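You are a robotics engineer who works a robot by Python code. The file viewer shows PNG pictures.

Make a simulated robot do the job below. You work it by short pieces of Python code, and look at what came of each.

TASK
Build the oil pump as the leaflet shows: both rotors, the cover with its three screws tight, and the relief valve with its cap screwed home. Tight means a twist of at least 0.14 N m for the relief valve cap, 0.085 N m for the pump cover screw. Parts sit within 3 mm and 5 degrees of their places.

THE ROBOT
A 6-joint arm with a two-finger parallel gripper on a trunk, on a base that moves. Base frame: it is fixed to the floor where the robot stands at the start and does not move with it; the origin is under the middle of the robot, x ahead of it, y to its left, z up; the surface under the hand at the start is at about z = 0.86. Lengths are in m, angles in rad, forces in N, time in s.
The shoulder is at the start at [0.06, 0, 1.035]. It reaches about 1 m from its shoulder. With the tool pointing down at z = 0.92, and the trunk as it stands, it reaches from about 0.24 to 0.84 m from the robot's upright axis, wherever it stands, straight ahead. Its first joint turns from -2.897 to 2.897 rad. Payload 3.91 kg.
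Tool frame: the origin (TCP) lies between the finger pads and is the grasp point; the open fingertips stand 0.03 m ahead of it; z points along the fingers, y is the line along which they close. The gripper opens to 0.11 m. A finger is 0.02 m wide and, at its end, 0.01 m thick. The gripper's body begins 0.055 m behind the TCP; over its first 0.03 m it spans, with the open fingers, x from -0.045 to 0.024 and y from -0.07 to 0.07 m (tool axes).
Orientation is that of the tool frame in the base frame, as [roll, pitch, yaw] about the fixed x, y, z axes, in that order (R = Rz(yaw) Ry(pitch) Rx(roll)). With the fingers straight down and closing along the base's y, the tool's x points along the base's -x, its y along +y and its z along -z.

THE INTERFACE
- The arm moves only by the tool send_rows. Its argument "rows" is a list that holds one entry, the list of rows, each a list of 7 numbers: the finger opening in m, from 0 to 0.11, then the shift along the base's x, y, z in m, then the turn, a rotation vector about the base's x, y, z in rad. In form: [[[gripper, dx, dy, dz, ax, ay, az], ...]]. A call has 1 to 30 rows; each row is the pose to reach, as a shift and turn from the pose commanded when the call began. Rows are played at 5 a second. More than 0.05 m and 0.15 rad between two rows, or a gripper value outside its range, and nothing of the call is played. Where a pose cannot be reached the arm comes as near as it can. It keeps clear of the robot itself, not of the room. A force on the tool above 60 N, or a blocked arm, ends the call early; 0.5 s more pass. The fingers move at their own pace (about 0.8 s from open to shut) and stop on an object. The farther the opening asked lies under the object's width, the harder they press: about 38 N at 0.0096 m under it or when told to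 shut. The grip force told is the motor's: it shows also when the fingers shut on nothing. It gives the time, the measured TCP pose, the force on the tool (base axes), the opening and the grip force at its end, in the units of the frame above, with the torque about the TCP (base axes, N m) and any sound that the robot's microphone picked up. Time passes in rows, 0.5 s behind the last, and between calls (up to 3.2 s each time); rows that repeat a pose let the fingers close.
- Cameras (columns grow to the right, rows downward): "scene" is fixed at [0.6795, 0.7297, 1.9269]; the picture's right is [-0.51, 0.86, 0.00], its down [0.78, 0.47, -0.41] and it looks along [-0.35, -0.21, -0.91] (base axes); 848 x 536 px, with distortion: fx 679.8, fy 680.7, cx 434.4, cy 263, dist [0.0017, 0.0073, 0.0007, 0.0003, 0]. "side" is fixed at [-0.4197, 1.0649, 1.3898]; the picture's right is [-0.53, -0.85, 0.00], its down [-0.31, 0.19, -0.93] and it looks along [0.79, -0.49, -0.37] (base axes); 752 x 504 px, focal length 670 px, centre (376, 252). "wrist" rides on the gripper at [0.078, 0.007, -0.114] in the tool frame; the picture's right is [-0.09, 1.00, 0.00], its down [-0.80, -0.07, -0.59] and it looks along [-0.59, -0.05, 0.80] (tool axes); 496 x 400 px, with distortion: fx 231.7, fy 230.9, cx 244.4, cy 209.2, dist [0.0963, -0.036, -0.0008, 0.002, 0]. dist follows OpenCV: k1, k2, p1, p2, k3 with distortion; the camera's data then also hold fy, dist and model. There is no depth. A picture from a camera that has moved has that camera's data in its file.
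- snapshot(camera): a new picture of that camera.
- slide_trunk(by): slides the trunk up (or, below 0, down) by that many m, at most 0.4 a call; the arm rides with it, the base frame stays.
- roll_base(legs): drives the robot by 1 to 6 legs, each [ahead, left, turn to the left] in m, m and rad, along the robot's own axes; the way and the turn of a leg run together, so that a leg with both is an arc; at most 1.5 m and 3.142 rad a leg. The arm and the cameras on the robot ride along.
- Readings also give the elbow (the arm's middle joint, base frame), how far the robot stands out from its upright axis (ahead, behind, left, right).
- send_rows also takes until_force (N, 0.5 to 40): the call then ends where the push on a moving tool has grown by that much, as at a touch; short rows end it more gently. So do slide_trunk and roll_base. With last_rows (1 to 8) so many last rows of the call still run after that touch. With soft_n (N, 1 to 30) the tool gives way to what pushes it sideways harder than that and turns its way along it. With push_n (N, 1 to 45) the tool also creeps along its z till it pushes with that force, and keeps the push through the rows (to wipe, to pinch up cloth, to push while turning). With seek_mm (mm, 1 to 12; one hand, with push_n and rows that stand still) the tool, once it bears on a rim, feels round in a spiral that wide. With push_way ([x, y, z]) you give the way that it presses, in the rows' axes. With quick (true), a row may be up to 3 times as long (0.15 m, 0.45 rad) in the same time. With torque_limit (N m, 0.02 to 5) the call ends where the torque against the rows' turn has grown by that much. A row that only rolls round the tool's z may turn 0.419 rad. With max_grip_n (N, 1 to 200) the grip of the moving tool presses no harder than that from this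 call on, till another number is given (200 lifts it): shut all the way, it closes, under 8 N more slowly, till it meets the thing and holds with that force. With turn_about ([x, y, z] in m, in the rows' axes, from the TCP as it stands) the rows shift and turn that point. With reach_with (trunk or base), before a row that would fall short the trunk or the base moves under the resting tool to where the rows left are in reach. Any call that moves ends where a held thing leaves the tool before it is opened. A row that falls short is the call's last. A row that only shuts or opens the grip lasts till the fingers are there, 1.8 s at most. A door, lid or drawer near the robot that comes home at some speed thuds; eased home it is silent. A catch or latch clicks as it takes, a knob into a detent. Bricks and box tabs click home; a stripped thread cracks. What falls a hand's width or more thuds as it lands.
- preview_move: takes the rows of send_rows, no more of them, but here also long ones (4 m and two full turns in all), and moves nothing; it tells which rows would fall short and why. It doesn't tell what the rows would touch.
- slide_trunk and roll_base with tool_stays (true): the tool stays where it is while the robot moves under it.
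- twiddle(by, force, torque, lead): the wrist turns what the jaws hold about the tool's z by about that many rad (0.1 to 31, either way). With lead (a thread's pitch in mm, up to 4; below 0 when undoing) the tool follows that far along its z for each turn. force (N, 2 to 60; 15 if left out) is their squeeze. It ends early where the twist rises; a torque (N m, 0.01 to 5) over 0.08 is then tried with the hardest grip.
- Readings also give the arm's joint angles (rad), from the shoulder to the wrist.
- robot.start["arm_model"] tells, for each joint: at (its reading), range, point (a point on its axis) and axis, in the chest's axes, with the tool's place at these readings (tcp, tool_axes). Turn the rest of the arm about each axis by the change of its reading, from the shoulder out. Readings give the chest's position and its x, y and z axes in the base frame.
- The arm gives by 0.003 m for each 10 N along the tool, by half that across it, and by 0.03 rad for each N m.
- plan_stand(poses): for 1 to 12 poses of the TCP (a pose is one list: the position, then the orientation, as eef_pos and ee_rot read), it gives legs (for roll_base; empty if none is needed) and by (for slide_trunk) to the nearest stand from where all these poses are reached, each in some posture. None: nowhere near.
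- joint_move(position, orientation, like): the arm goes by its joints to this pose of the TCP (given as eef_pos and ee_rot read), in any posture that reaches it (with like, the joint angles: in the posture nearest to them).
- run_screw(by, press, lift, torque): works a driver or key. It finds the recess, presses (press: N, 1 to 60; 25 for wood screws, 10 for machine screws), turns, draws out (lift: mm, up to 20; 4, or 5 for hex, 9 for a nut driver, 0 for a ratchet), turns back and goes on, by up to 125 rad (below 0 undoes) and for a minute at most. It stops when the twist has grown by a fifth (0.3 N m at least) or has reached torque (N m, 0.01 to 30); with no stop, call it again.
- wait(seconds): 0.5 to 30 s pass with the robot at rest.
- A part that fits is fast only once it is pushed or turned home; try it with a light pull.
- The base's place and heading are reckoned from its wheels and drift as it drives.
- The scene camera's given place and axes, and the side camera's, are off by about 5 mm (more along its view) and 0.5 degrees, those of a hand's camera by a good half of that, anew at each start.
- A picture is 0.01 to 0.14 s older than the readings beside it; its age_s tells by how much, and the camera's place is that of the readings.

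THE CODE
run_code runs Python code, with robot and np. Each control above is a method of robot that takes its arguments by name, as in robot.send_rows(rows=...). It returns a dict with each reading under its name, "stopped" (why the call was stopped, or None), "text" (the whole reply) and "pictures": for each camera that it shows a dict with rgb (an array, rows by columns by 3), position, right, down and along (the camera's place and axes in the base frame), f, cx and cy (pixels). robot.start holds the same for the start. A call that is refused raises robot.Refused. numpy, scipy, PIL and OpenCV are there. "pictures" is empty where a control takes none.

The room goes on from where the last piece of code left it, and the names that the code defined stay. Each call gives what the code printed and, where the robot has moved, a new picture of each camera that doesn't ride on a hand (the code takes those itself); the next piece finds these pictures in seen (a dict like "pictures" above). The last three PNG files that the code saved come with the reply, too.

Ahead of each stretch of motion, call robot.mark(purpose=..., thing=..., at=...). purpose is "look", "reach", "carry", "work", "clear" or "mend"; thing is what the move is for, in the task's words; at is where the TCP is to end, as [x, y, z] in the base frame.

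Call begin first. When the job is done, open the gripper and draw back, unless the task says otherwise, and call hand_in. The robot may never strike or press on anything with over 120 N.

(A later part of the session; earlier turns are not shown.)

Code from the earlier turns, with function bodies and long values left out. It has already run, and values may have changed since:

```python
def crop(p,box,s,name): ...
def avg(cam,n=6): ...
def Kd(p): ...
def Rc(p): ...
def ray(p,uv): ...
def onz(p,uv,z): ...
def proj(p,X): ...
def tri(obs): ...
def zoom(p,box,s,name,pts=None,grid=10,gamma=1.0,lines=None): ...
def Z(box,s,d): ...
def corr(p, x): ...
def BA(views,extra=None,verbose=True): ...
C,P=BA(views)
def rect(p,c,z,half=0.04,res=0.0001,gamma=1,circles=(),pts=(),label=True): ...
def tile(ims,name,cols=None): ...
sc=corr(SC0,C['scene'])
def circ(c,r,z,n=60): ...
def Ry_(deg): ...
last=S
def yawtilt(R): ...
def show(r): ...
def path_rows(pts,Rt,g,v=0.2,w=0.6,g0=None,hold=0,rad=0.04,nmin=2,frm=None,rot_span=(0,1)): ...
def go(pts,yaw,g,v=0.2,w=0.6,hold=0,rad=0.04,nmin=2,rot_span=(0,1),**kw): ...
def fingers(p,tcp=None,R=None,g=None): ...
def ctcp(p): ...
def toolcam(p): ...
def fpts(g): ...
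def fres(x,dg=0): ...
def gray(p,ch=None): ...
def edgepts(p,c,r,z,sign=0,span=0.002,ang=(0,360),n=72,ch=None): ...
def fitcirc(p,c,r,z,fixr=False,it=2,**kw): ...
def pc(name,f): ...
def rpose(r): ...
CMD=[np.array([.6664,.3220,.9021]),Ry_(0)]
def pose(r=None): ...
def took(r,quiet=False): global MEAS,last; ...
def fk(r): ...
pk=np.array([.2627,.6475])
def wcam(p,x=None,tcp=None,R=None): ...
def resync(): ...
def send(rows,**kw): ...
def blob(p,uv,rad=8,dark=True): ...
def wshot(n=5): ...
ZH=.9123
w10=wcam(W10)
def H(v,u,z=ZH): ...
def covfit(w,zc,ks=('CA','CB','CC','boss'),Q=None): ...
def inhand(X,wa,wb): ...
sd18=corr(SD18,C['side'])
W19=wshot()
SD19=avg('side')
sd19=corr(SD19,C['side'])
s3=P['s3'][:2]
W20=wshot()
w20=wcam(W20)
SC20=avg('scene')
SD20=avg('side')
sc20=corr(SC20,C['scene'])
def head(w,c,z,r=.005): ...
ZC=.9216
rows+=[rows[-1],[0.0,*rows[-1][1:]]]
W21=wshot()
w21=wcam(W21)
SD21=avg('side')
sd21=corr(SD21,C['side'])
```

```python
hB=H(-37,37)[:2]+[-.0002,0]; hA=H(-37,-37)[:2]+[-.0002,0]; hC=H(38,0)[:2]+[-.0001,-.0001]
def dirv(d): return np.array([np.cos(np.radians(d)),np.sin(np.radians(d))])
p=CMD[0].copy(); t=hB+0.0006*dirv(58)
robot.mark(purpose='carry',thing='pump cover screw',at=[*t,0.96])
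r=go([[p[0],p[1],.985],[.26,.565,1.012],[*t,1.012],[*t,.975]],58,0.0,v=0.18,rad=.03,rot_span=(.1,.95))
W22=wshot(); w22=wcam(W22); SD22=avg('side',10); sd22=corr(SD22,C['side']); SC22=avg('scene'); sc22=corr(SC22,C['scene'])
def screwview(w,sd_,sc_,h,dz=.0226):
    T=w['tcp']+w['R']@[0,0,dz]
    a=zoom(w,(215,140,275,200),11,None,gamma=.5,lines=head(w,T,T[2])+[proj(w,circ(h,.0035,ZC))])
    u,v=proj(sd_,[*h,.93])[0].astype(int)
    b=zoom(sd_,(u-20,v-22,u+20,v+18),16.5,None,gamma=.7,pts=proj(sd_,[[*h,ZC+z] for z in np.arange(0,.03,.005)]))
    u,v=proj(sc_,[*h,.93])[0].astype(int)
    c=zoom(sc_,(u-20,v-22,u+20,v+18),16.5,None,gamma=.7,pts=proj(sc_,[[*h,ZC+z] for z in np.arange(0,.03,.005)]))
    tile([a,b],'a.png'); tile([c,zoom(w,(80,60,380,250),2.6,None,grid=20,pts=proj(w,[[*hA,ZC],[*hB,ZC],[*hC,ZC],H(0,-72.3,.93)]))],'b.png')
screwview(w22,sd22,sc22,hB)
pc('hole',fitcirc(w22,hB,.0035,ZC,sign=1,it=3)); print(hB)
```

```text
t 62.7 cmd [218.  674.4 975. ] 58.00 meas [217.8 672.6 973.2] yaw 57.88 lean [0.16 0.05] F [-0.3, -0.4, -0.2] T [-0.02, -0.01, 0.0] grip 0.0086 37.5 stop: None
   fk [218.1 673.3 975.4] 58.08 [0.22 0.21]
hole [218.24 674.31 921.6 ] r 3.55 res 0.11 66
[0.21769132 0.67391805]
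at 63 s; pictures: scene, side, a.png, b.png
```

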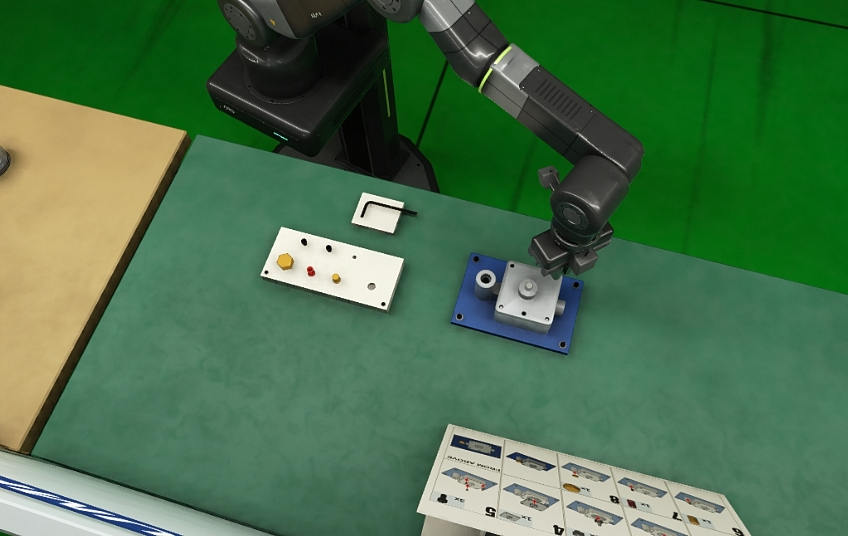

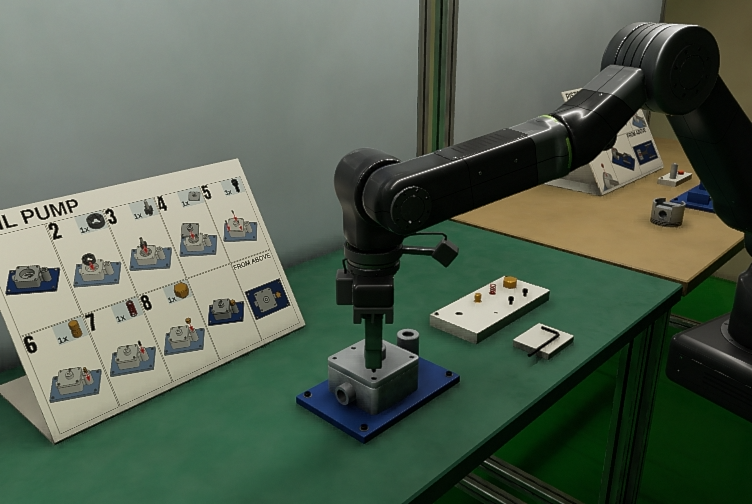

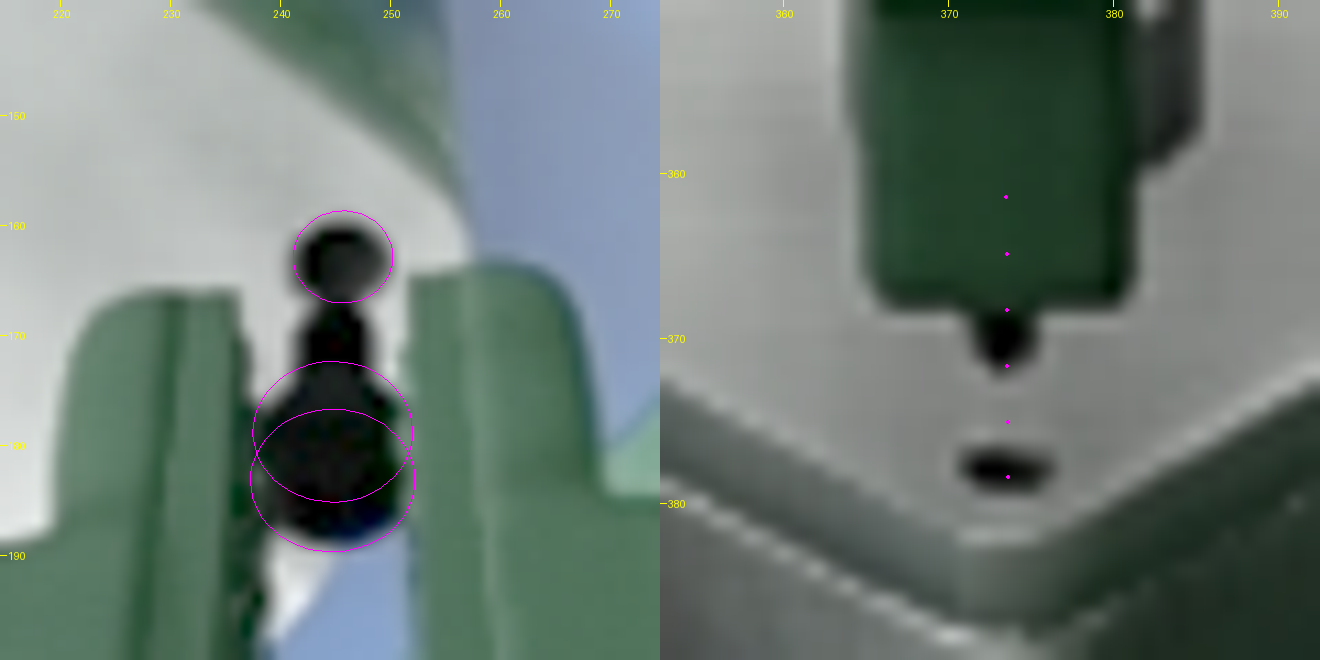

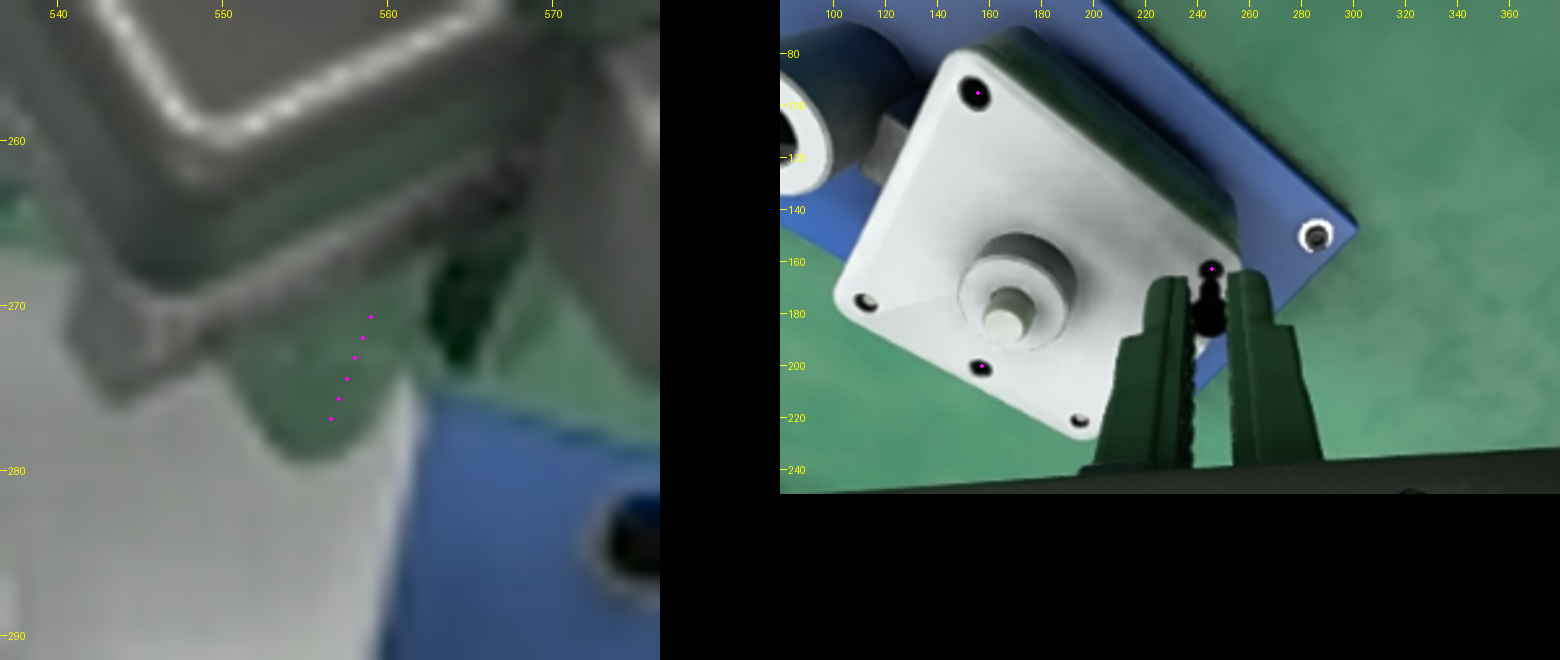

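```python
p=CMD[0].copy(); p[:2]+=0.00045*dirv(148)-0.0003*dirv(58)
r=go([[p[0],p[1],.970],[p[0],p[1],.951]],58,0.0,v=0.015,rad=.003,until_force=3)
W23=wshot(); w23=wcam(W23); SD23=avg('side',10); sd23=corr(SD23,C['side']); sc23=corr(avg('scene'),C['scene'])
screwview(w23,sd23,sc23,hB)
```

```text
t 65.2 cmd [217.5 674.4 951. ] 58.00 meas [217.1 674.7 953.6] yaw 57.90 lean [0.25 0.19] F [1.0, 2.7, 0.1] T [0.01, -0.05, 0.0] grip 0.0086 38.1 stop: stopped in row 10: the force on the tool changed by as much as was asked; the commanded pose now lies on the row's line, as far along as the tool got
   > stopped in row 10: the force on the tool changed by as much as was asked; the commanded pose now lies on the row's line, as far along as the tool got
   fk [217.5 673.3 954.3] 58.02 [0.21 0.2 ]
   resync [217.4 673.8 954.1]
at 65 s; pictures: scene, side, a.png, b.png
```

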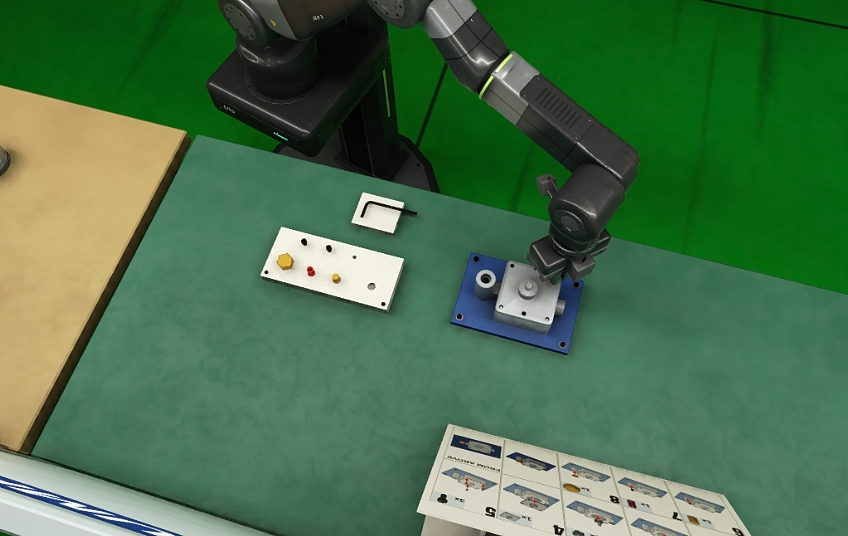

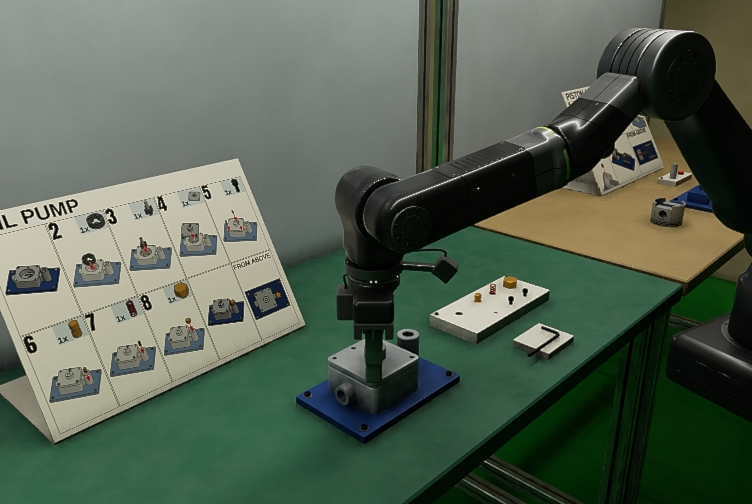

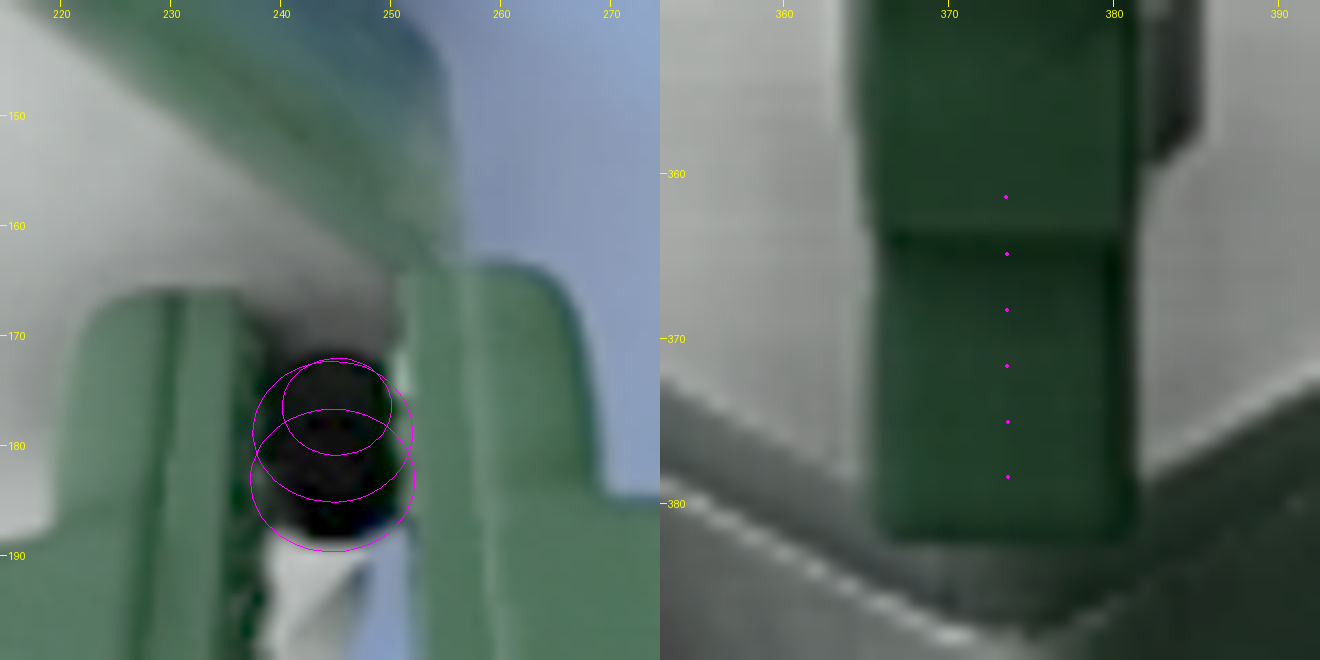

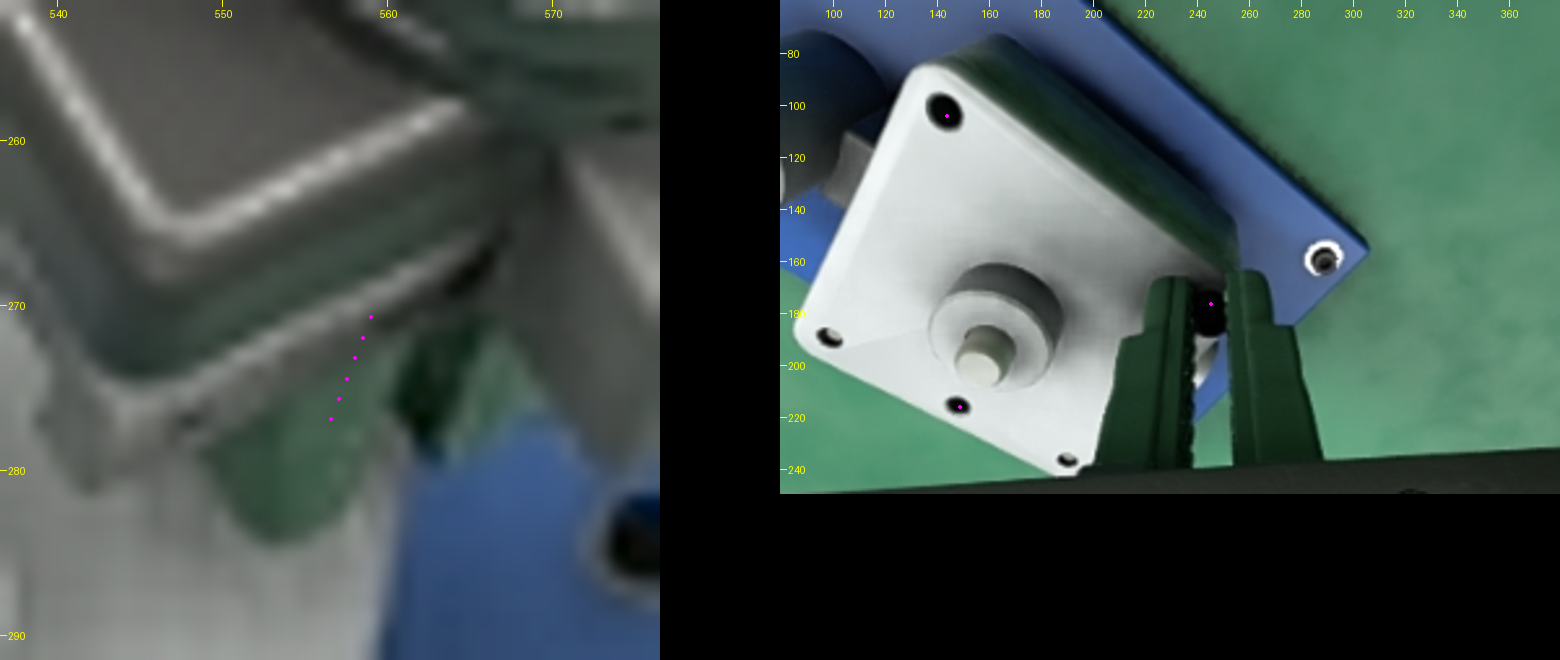

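```python
def tw(**kw):
    r=robot.twiddle(**kw); took(r); f=fk(r); print('   fk',np.round(f[0]*1000,1),'%.2f'%yawtilt(f[1])[0],np.round(yawtilt(f[1])[1],2),r['joint angles']); resync(); return r
robot.mark(purpose='work',thing='pump cover screw',at=list(CMD[0]))
r=tw(by=6.3,lead=0.8,force=15,torque=0.11)
W24=wshot(); w24=wcam(W24); SD24=avg('side',10); sd24=corr(SD24,C['side']); sc24=corr(avg('scene'),C['scene'])
screwview(w24,sd24,sc24,hB)
```

```text
t 82.6 cmd [217.4 673.8 954.1] 57.96 meas [217.4 674.6 954. ] yaw 56.29 lean [-0.14  0.29] F [-0.4, 1.1, -0.9] T [0.01, 0.0, 0.01] grip 0.0164 0.1 stop: None
   > mean force: [0.83, 0.77, -0.59]
   > fingers rolled: 6.301
   > strokes: 4
   fk [218.3 673.2 953.4] 56.34 [-0.12  0.26] [-1.433, 1.049, 0.0, 0.759, 0.003, 1.328, 0.449]
at 83 s; pictures: scene, side, a.png, b.png
```

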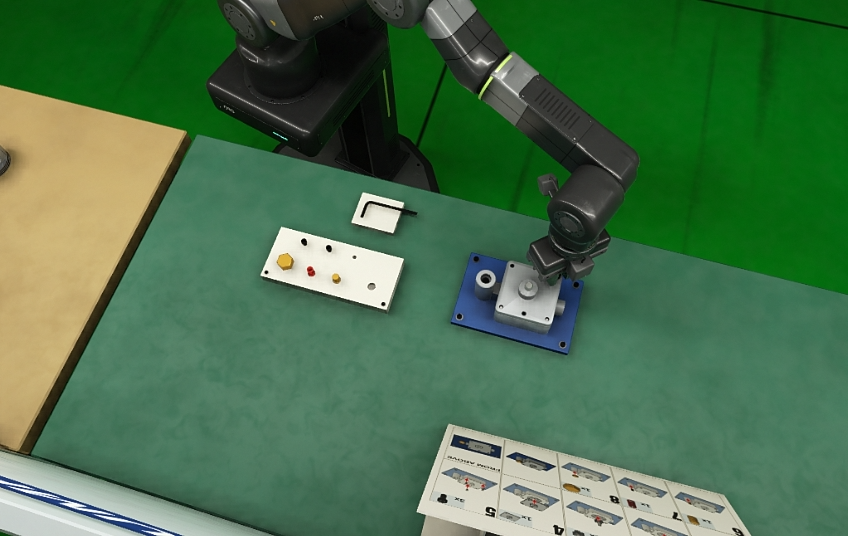

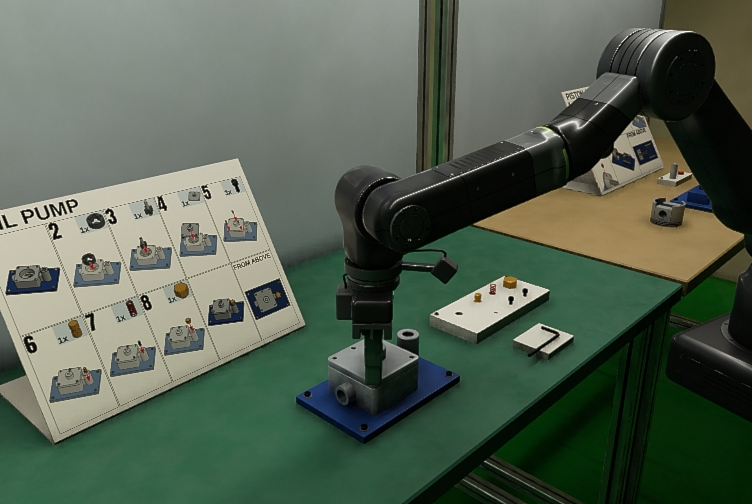

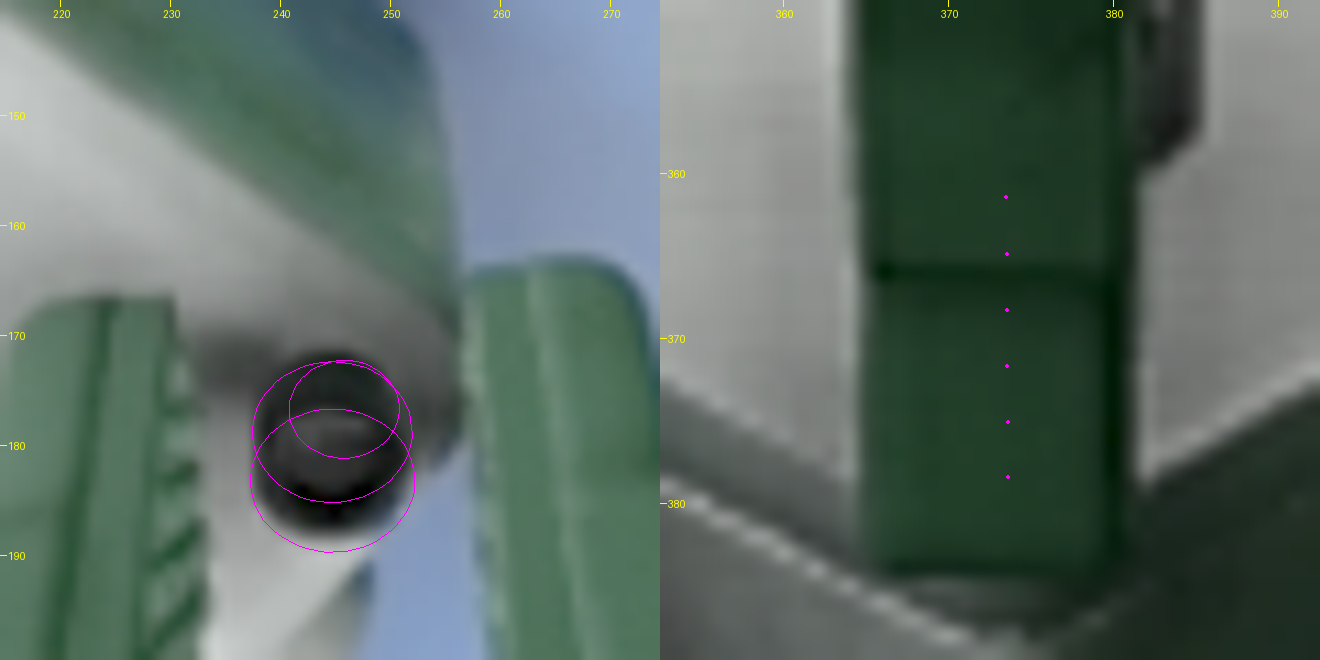

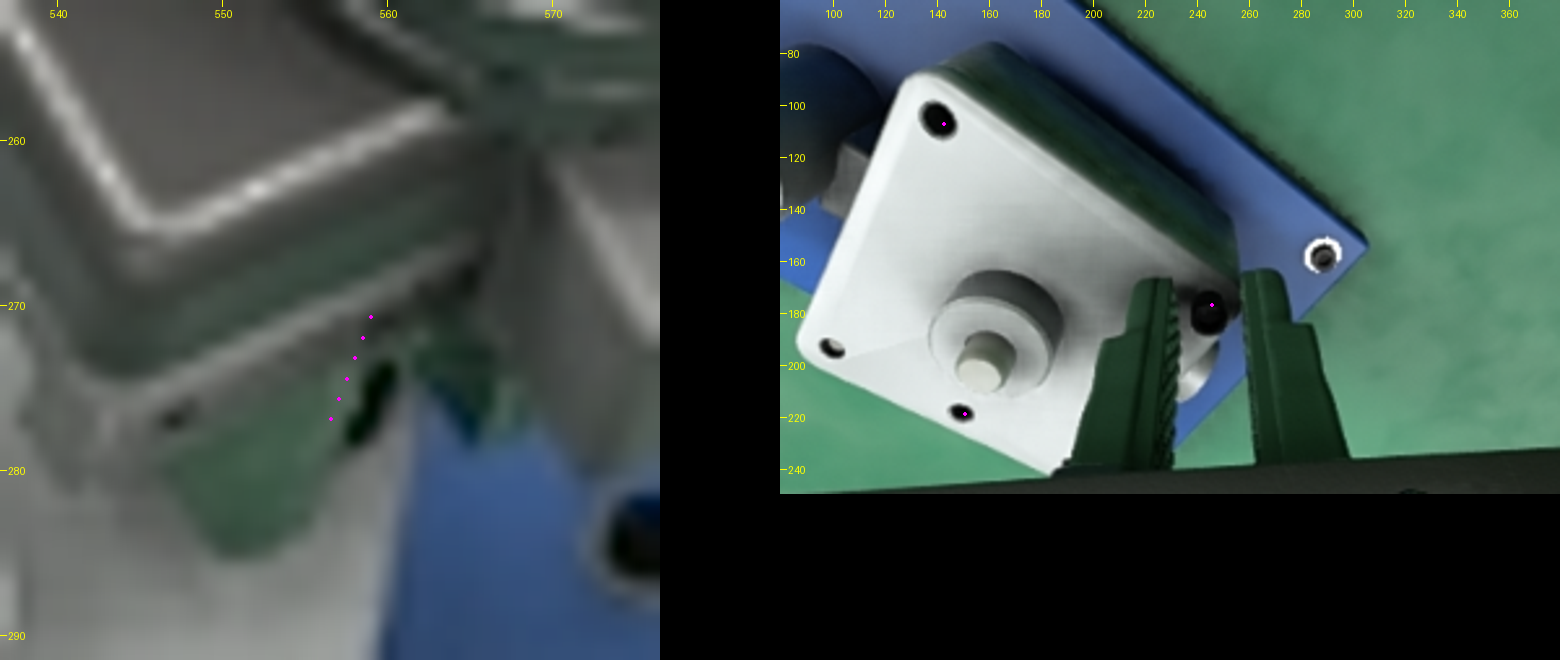

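```python
r=tw(by=28,lead=0.5,force=15,torque=0.12)
W25=wshot(); w25=wcam(W25); SD25=avg('side',10); sd25=corr(SD25,C['side']); sc25=corr(avg('scene'),C['scene'])
screwview(w25,sd25,sc25,hB)
```

```text
t 143.0 cmd [218.  673.7 953.6] 56.32 meas [217.7 674.8 952.7] yaw -25.41 lean [ 0.26 -0.32] F [-0.9, -0.2, -0.4] T [0.0, -0.01, -0.01] grip 0.0155 0.0 stop: None
   > mean force: [-0.1, 0.73, -0.08]
   > fingers rolled: 18.186
   > strokes: 13
   fk [218.4 674.  953.7] -25.35 [ 0.38 -0.22] [-1.436, 1.054, 0.0, 0.75, -0.007, 1.339, 1.88]
at 143 s; pictures: scene, side, a.png, b.png
```

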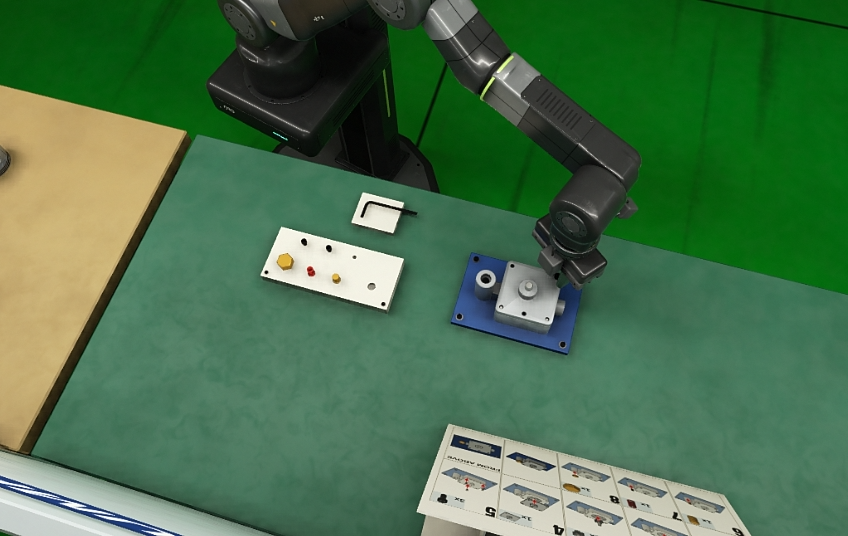

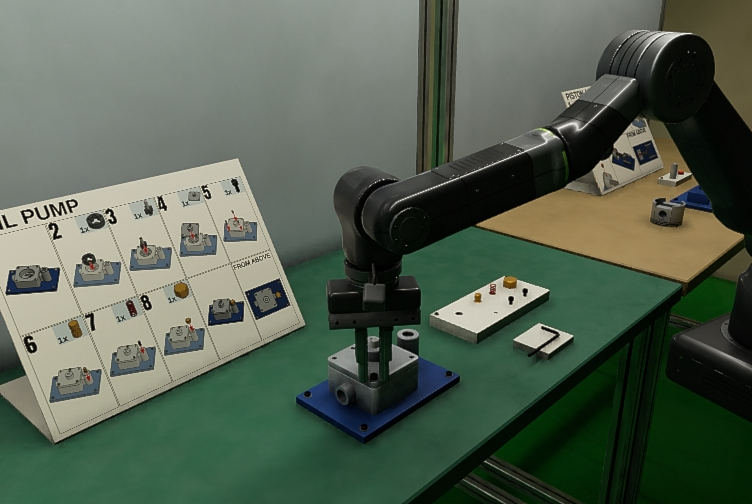

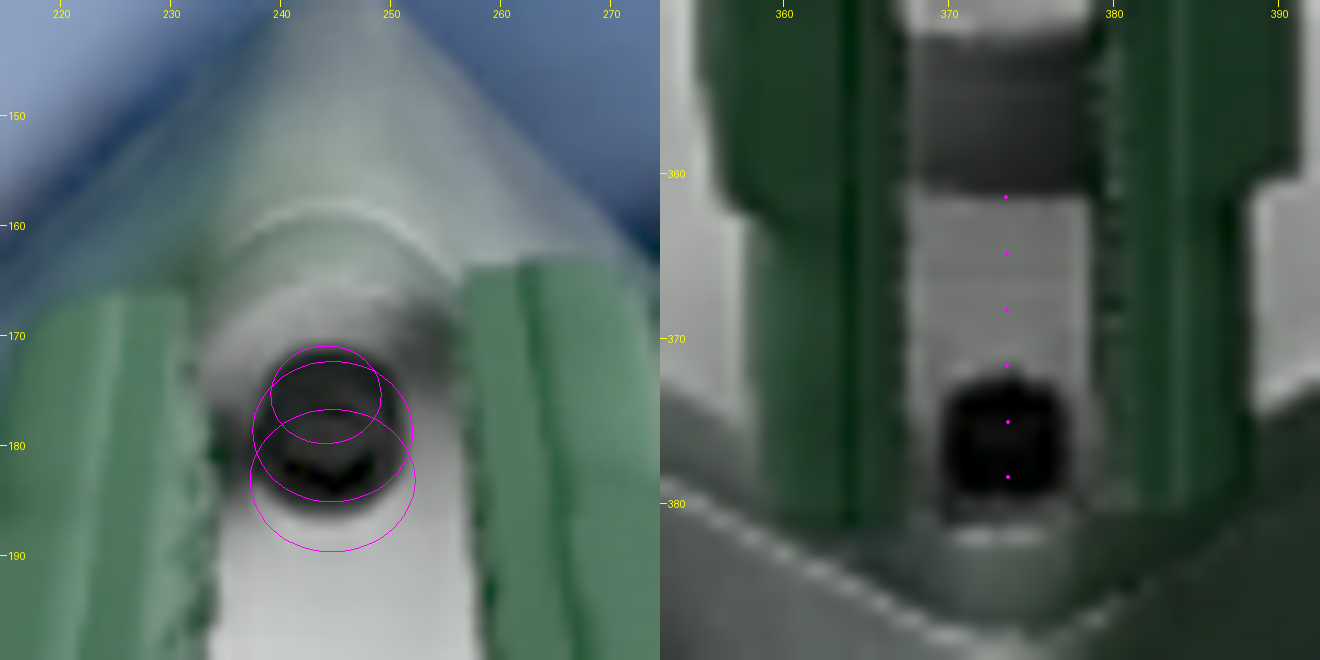

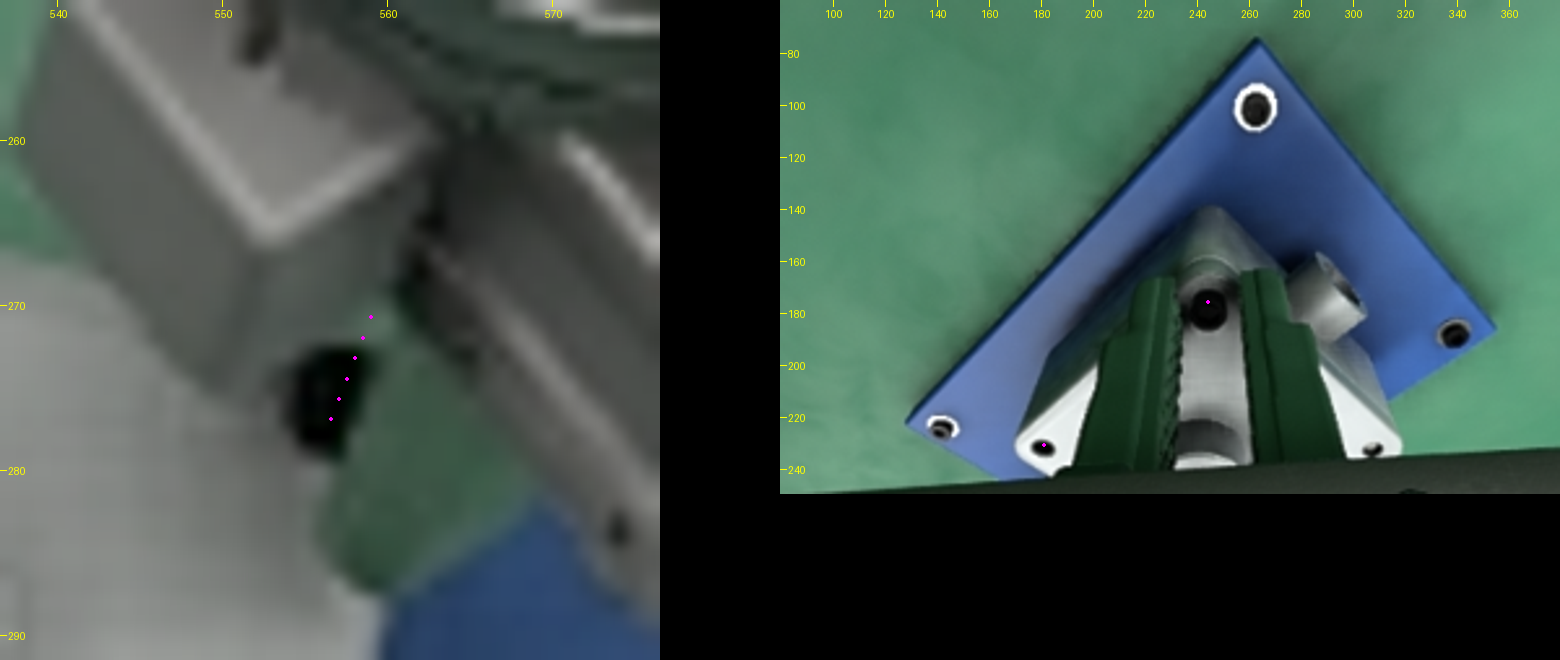

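```python
print(r['text']); print({k:v for k,v in r.items() if k not in('text','pictures')})
```

```text
time: 143.0
eef_pos: [0.2178, 0.6746, 0.9523]
ee_rot: [-3.138, 0.007, 2.699]
ft_force: [-0.9, -0.2, -0.4]
mean force: [-0.1, 0.73, -0.08]
torque: [0.0, -0.01, -0.01]
grip_width: 0.0155
grip_force: 0.0
joint angles: [-1.436, 1.054, 0.0, 0.75, -0.007, 1.339, 1.88]
elbow: [0.1065, 0.3469, 1.2905]
trunk travel left (down, up): [-0.45, 0.09]
robot x, y, heading: [-0.0016, 0.0045, 0.003]
stands out: [0.28, 0.28, 0.738, 0.28]
chest position: [0.0002, 0.0016, 1.0354]
chest axes: [[1.0, 0.0, 0.0001], [0.0, 1.0, -0.0025], [-0.0001, 0.0025, 1.0]]
fingers rolled: 18.186
strokes: 13
{'stopped': None, 'time': 143.0, 'eef_pos': [0.2178, 0.6746, 0.9523], 'ee_rot': [-3.138, 0.007, 2.699], 'ft_force': [-0.9, -0.2, -0.4], 'mean force': [-0.1, 0.73, -0.08], 'torque': [0.0, -0.01, -0.01], 'grip_width': 0.0155, 'grip_force': 0.0, 'joint angles': [-1.436, 1.054, 0.0, 0.75, -0.007, 1.339, 1.88], 'elbow': [0.1065, 0.3469, 1.2905], 'trunk travel left (down, up)': [-0.45, 0.09], 'robot x, y, heading': [-0.0016, 0.0045, 0.003], 'stands out': [0.28, 0.28, 0.738, 0.28], 'chest position': [0.0002, 0.0016, 1.0354], 'chest axes': [[1.0, 0.0, 0.0001], [0.0, 1.0, -0.0025], [-0.0001, 0.0025, 1.0]], 'fingers rolled': 18.186, 'strokes': 13}
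at 143 s; pictures: none, as the robot has not moved
```

```python
r=tw(by=6.3,lead=1.0,force=15,torque=0.12)
W26=wshot(); w26=wcam(W26); SD26=avg('side',10); sd26=corr(SD26,C['side']); sc26=corr(avg('scene'),C['scene'])
screwview(w26,sd26,sc26,hB)
```

```text
t 161.9 cmd [218.2 674.3 953.3] -25.38 meas [218.1 674.8 952.9] yaw 89.40 lean [-0.18 -1.05] F [0.2, -0.4, 0.2] T [0.03, 0.0, 0.01] grip 0.0156 0.0 stop: the twist at the wrist rose to the torque asked for
   > mean force: [-1.0, -0.26, -0.43]
   > fingers rolled: 1.152
   > strokes: 4
   > stopped: the twist at the wrist rose to the torque asked for
   fk [218.7 674.2 953.4] 89.46 [-0.23 -0.94] [-1.433, 1.063, 0.0, 0.731, 0.002, 1.363, -0.129]
at 162 s; pictures: scene, side, a.png, b.png
```

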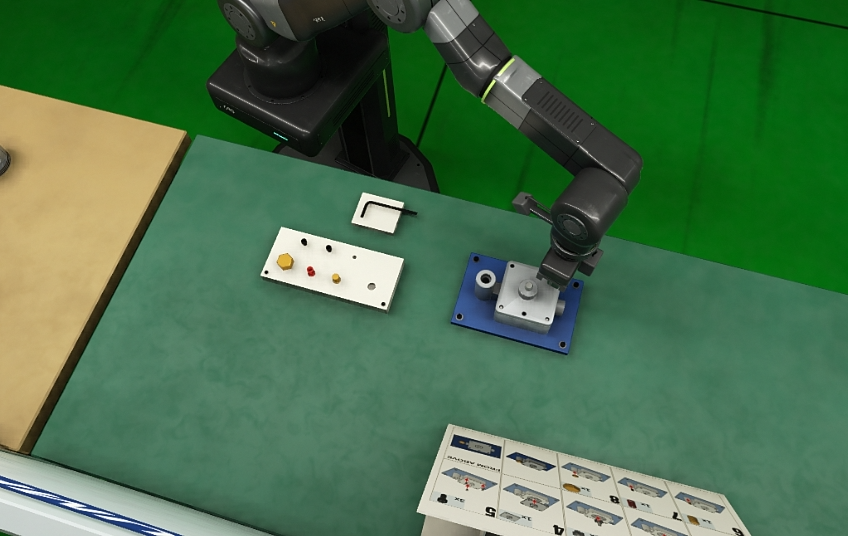

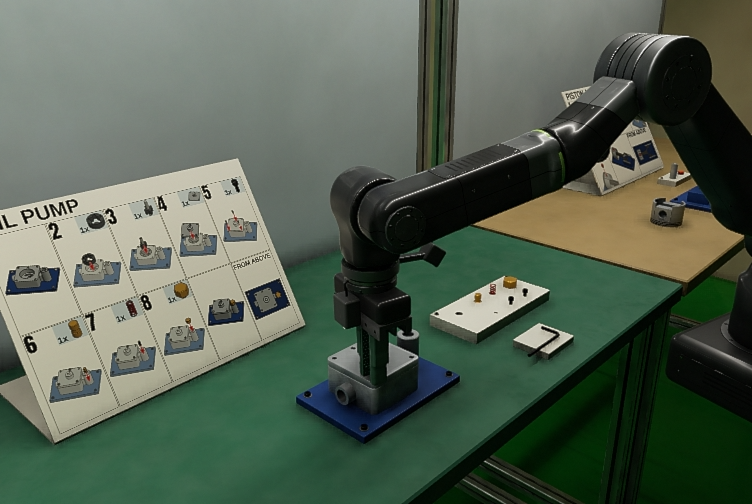

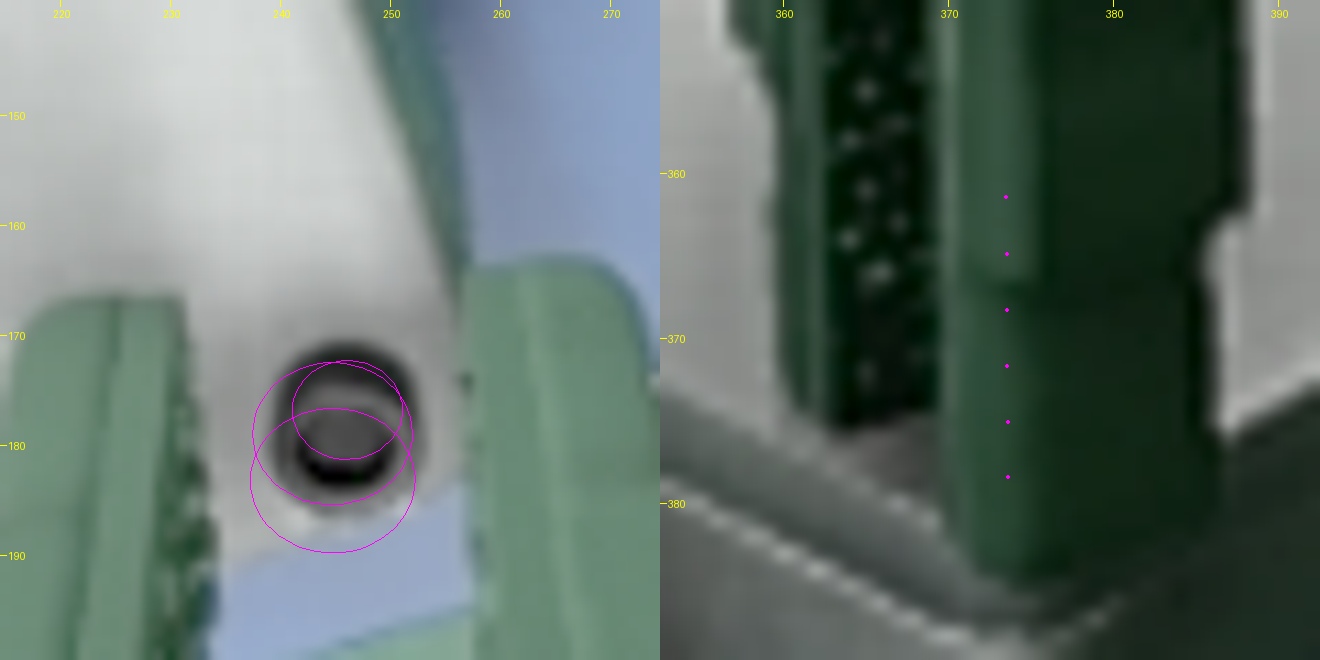

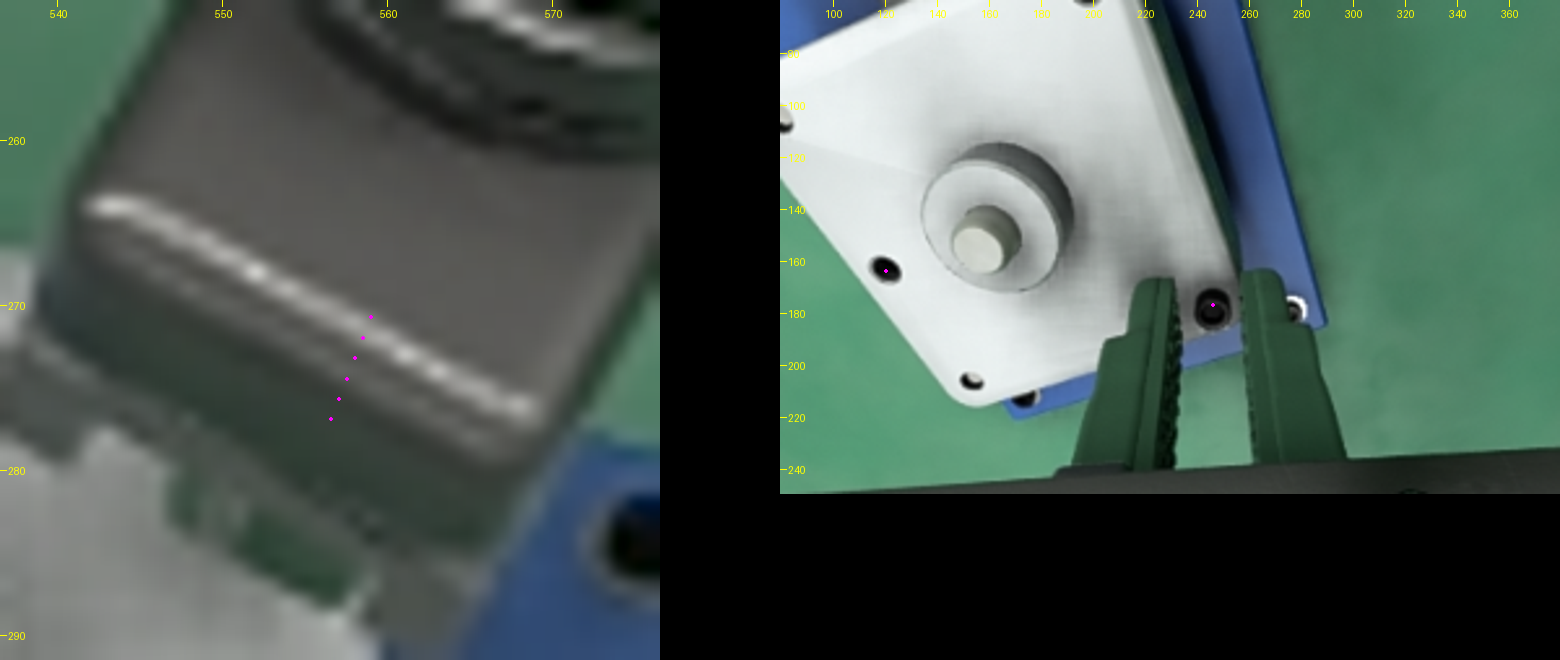

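```python
s2=P['s2'][:2]+[0,-.0004]
robot.mark(purpose='reach',thing='pump cover screw',at=[*s2,0.915])
r=go([[*CMD[0][:2],1.0],[.25,.585,1.0],[*s2,.965],[*s2,.933]],58,0.022,v=0.22,rad=.03,rot_span=(.1,.95))
W27=wshot(); w27=wcam(W27); SD27=avg('side',10); sd27=corr(SD27,C['side'])
def pickview(w,sd_,c,ztop=.892,r=.0047,**kw):
    y=yawtilt(w['R'])[0]
    f=fitcirc(w,c,r,ztop,sign=1,ang=(y-100,y+100),it=3,**kw); pc('top',f)
    u,v=proj(sd_,[*c,.9])[0].astype(int)
    tile([zoom(w,(215,140,275,200),11,None,gamma=.6,lines=head(w,f[0],ztop,f[1])),zoom(sd_,(u-20,v-22,u+20,v+18),16.5,None,gamma=.7,pts=proj(sd_,[[*f[0][:2],z] for z in np.arange(.88,.91,.005)]),lines=fingers(sd_,w['tcp'],w['R'],w['g']))],'a.png')
    tip=w['tcp']+w['R']@[0,0,.026]; d=f[0]-tip; print('offset',np.round(d*1e3,2),'along/side',np.round([d[:2]@dirv(y)*1e3,d[:2]@dirv(y+90)*1e3],2)); return f
f=pickview(w27,sd27,s2)
```

```text
t 165.1 cmd [351.4 314.  933. ] 58.00 meas [350.4 314.1 933.7] yaw 57.93 lean [0.28 0.12] F [0.4, -0.3, -0.8] T [-0.02, -0.01, 0.01] grip 0.0218 0.0 stop: None
   fk [351.  313.8 934.1] 57.95 [0.22 0.21]
top [351.95 314.22 892.  ] r 4.79 res 0.05 72
offset [  0.81   0.33 -16.08] along/side [ 0.71 -0.52]
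at 165 s; pictures: scene, side, a.png
```

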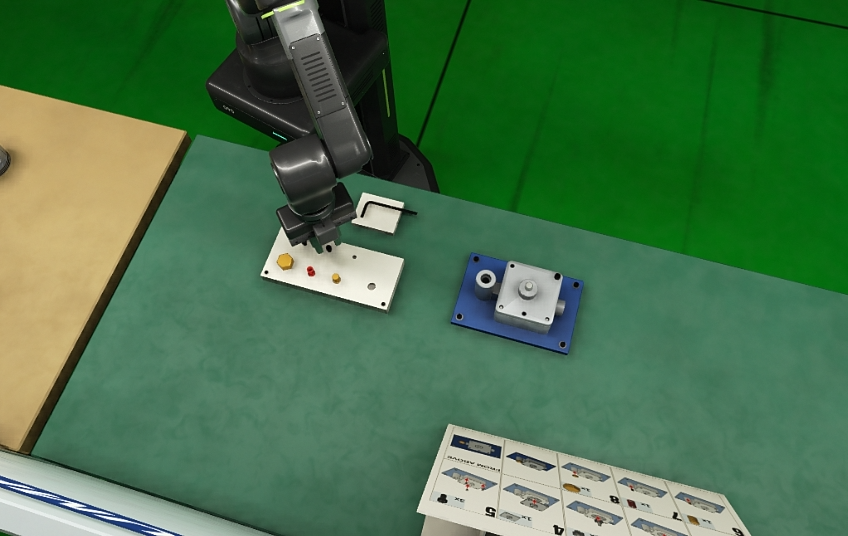

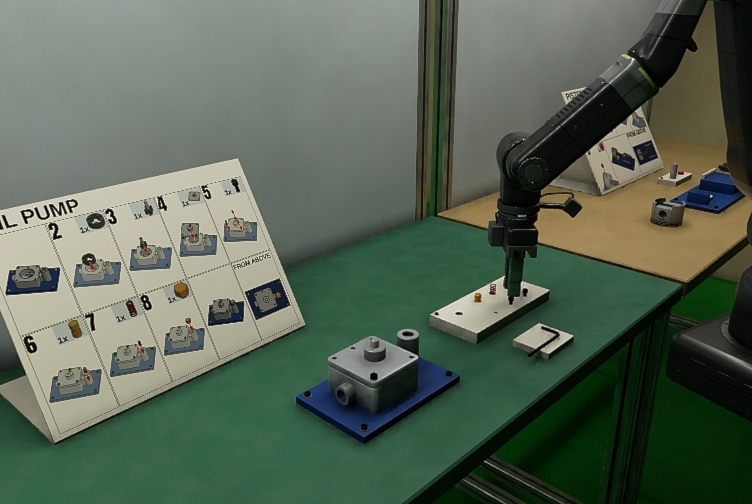

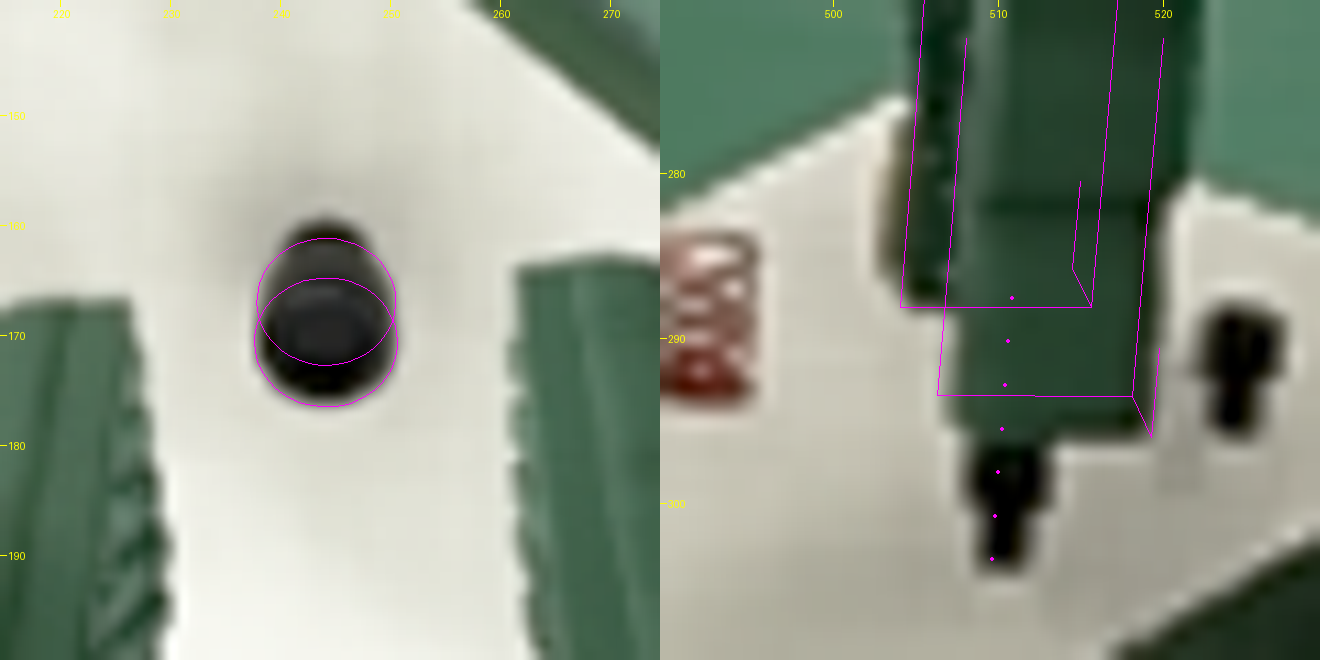

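```python
def grab(d_along,d_side,z,y,g,gc=0.0,v=0.05):
    p=CMD[0].copy(); p[:2]+=(d_along*dirv(y)+d_side*dirv(y+90))/1000; p[2]+=z-fk(last)[0][2]
    rows=path_rows([p],Ry_(y),g,v=v); rows+=[rows[-1],[gc,*rows[-1][1:]]]
    return send(rows)
r=grab(.25,-.45,.9148,58,.022)
W28=wshot(); w28=wcam(W28)
zoom(w28,(205,145,285,205),10,'c.png',gamma=.5,lines=head(w28,w28['tcp'],.892))
if 0.007<r['grip_width']<0.0105:
    p=CMD[0].copy(); t=hA
    robot.mark(purpose='carry',thing='pump cover screw',at=[*t,0.955])
    r=go([[p[0],p[1],.975],[*t,1.003],[*t,.973]],58,0.0,v=0.18,rad=.03)
    W29=wshot(); w29=wcam(W29); SD29=avg('side',10); sd29=corr(SD29,C['side']); sc29=corr(avg('scene'),C['scene'])
    screwview(w29,sd29,sc29,hA)
    pc('hole',fitcirc(w29,hA,.0035,ZC,sign=1,it=3)); print(hA)
```

```text
t 166.4 cmd [351.9 313.9 913.7] 58.00 meas [351.3 313.8 914. ] yaw 57.89 lean [ 0.17 -0.03] F [-0.4, -0.1, 0.0] T [0.02, 0.03, -0.02] grip 0.0087 38.0 stop: None
   > mean force: [-0.29, -0.09, -0.16]
   fk [352.1 312.9 914. ] 57.94 [ 0.13 -0.01]
t 169.9 cmd [236.3 602.3 973. ] 58.00 meas [235.  601.5 972.5] yaw 57.91 lean [ 0.18 -0.06] F [-0.1, -0.9, 0.2] T [0.01, 0.0, 0.05] grip 0.0086 38.2 stop: None
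   fk [236.  601.8 973.5] 57.99 [0.2  0.11]
hole [236.61 602.98 921.6 ] r 3.59 res 0.06 60
[0.23628195 0.60229132]
at 170 s; pictures: scene, side, c.png, a.png, b.png
```

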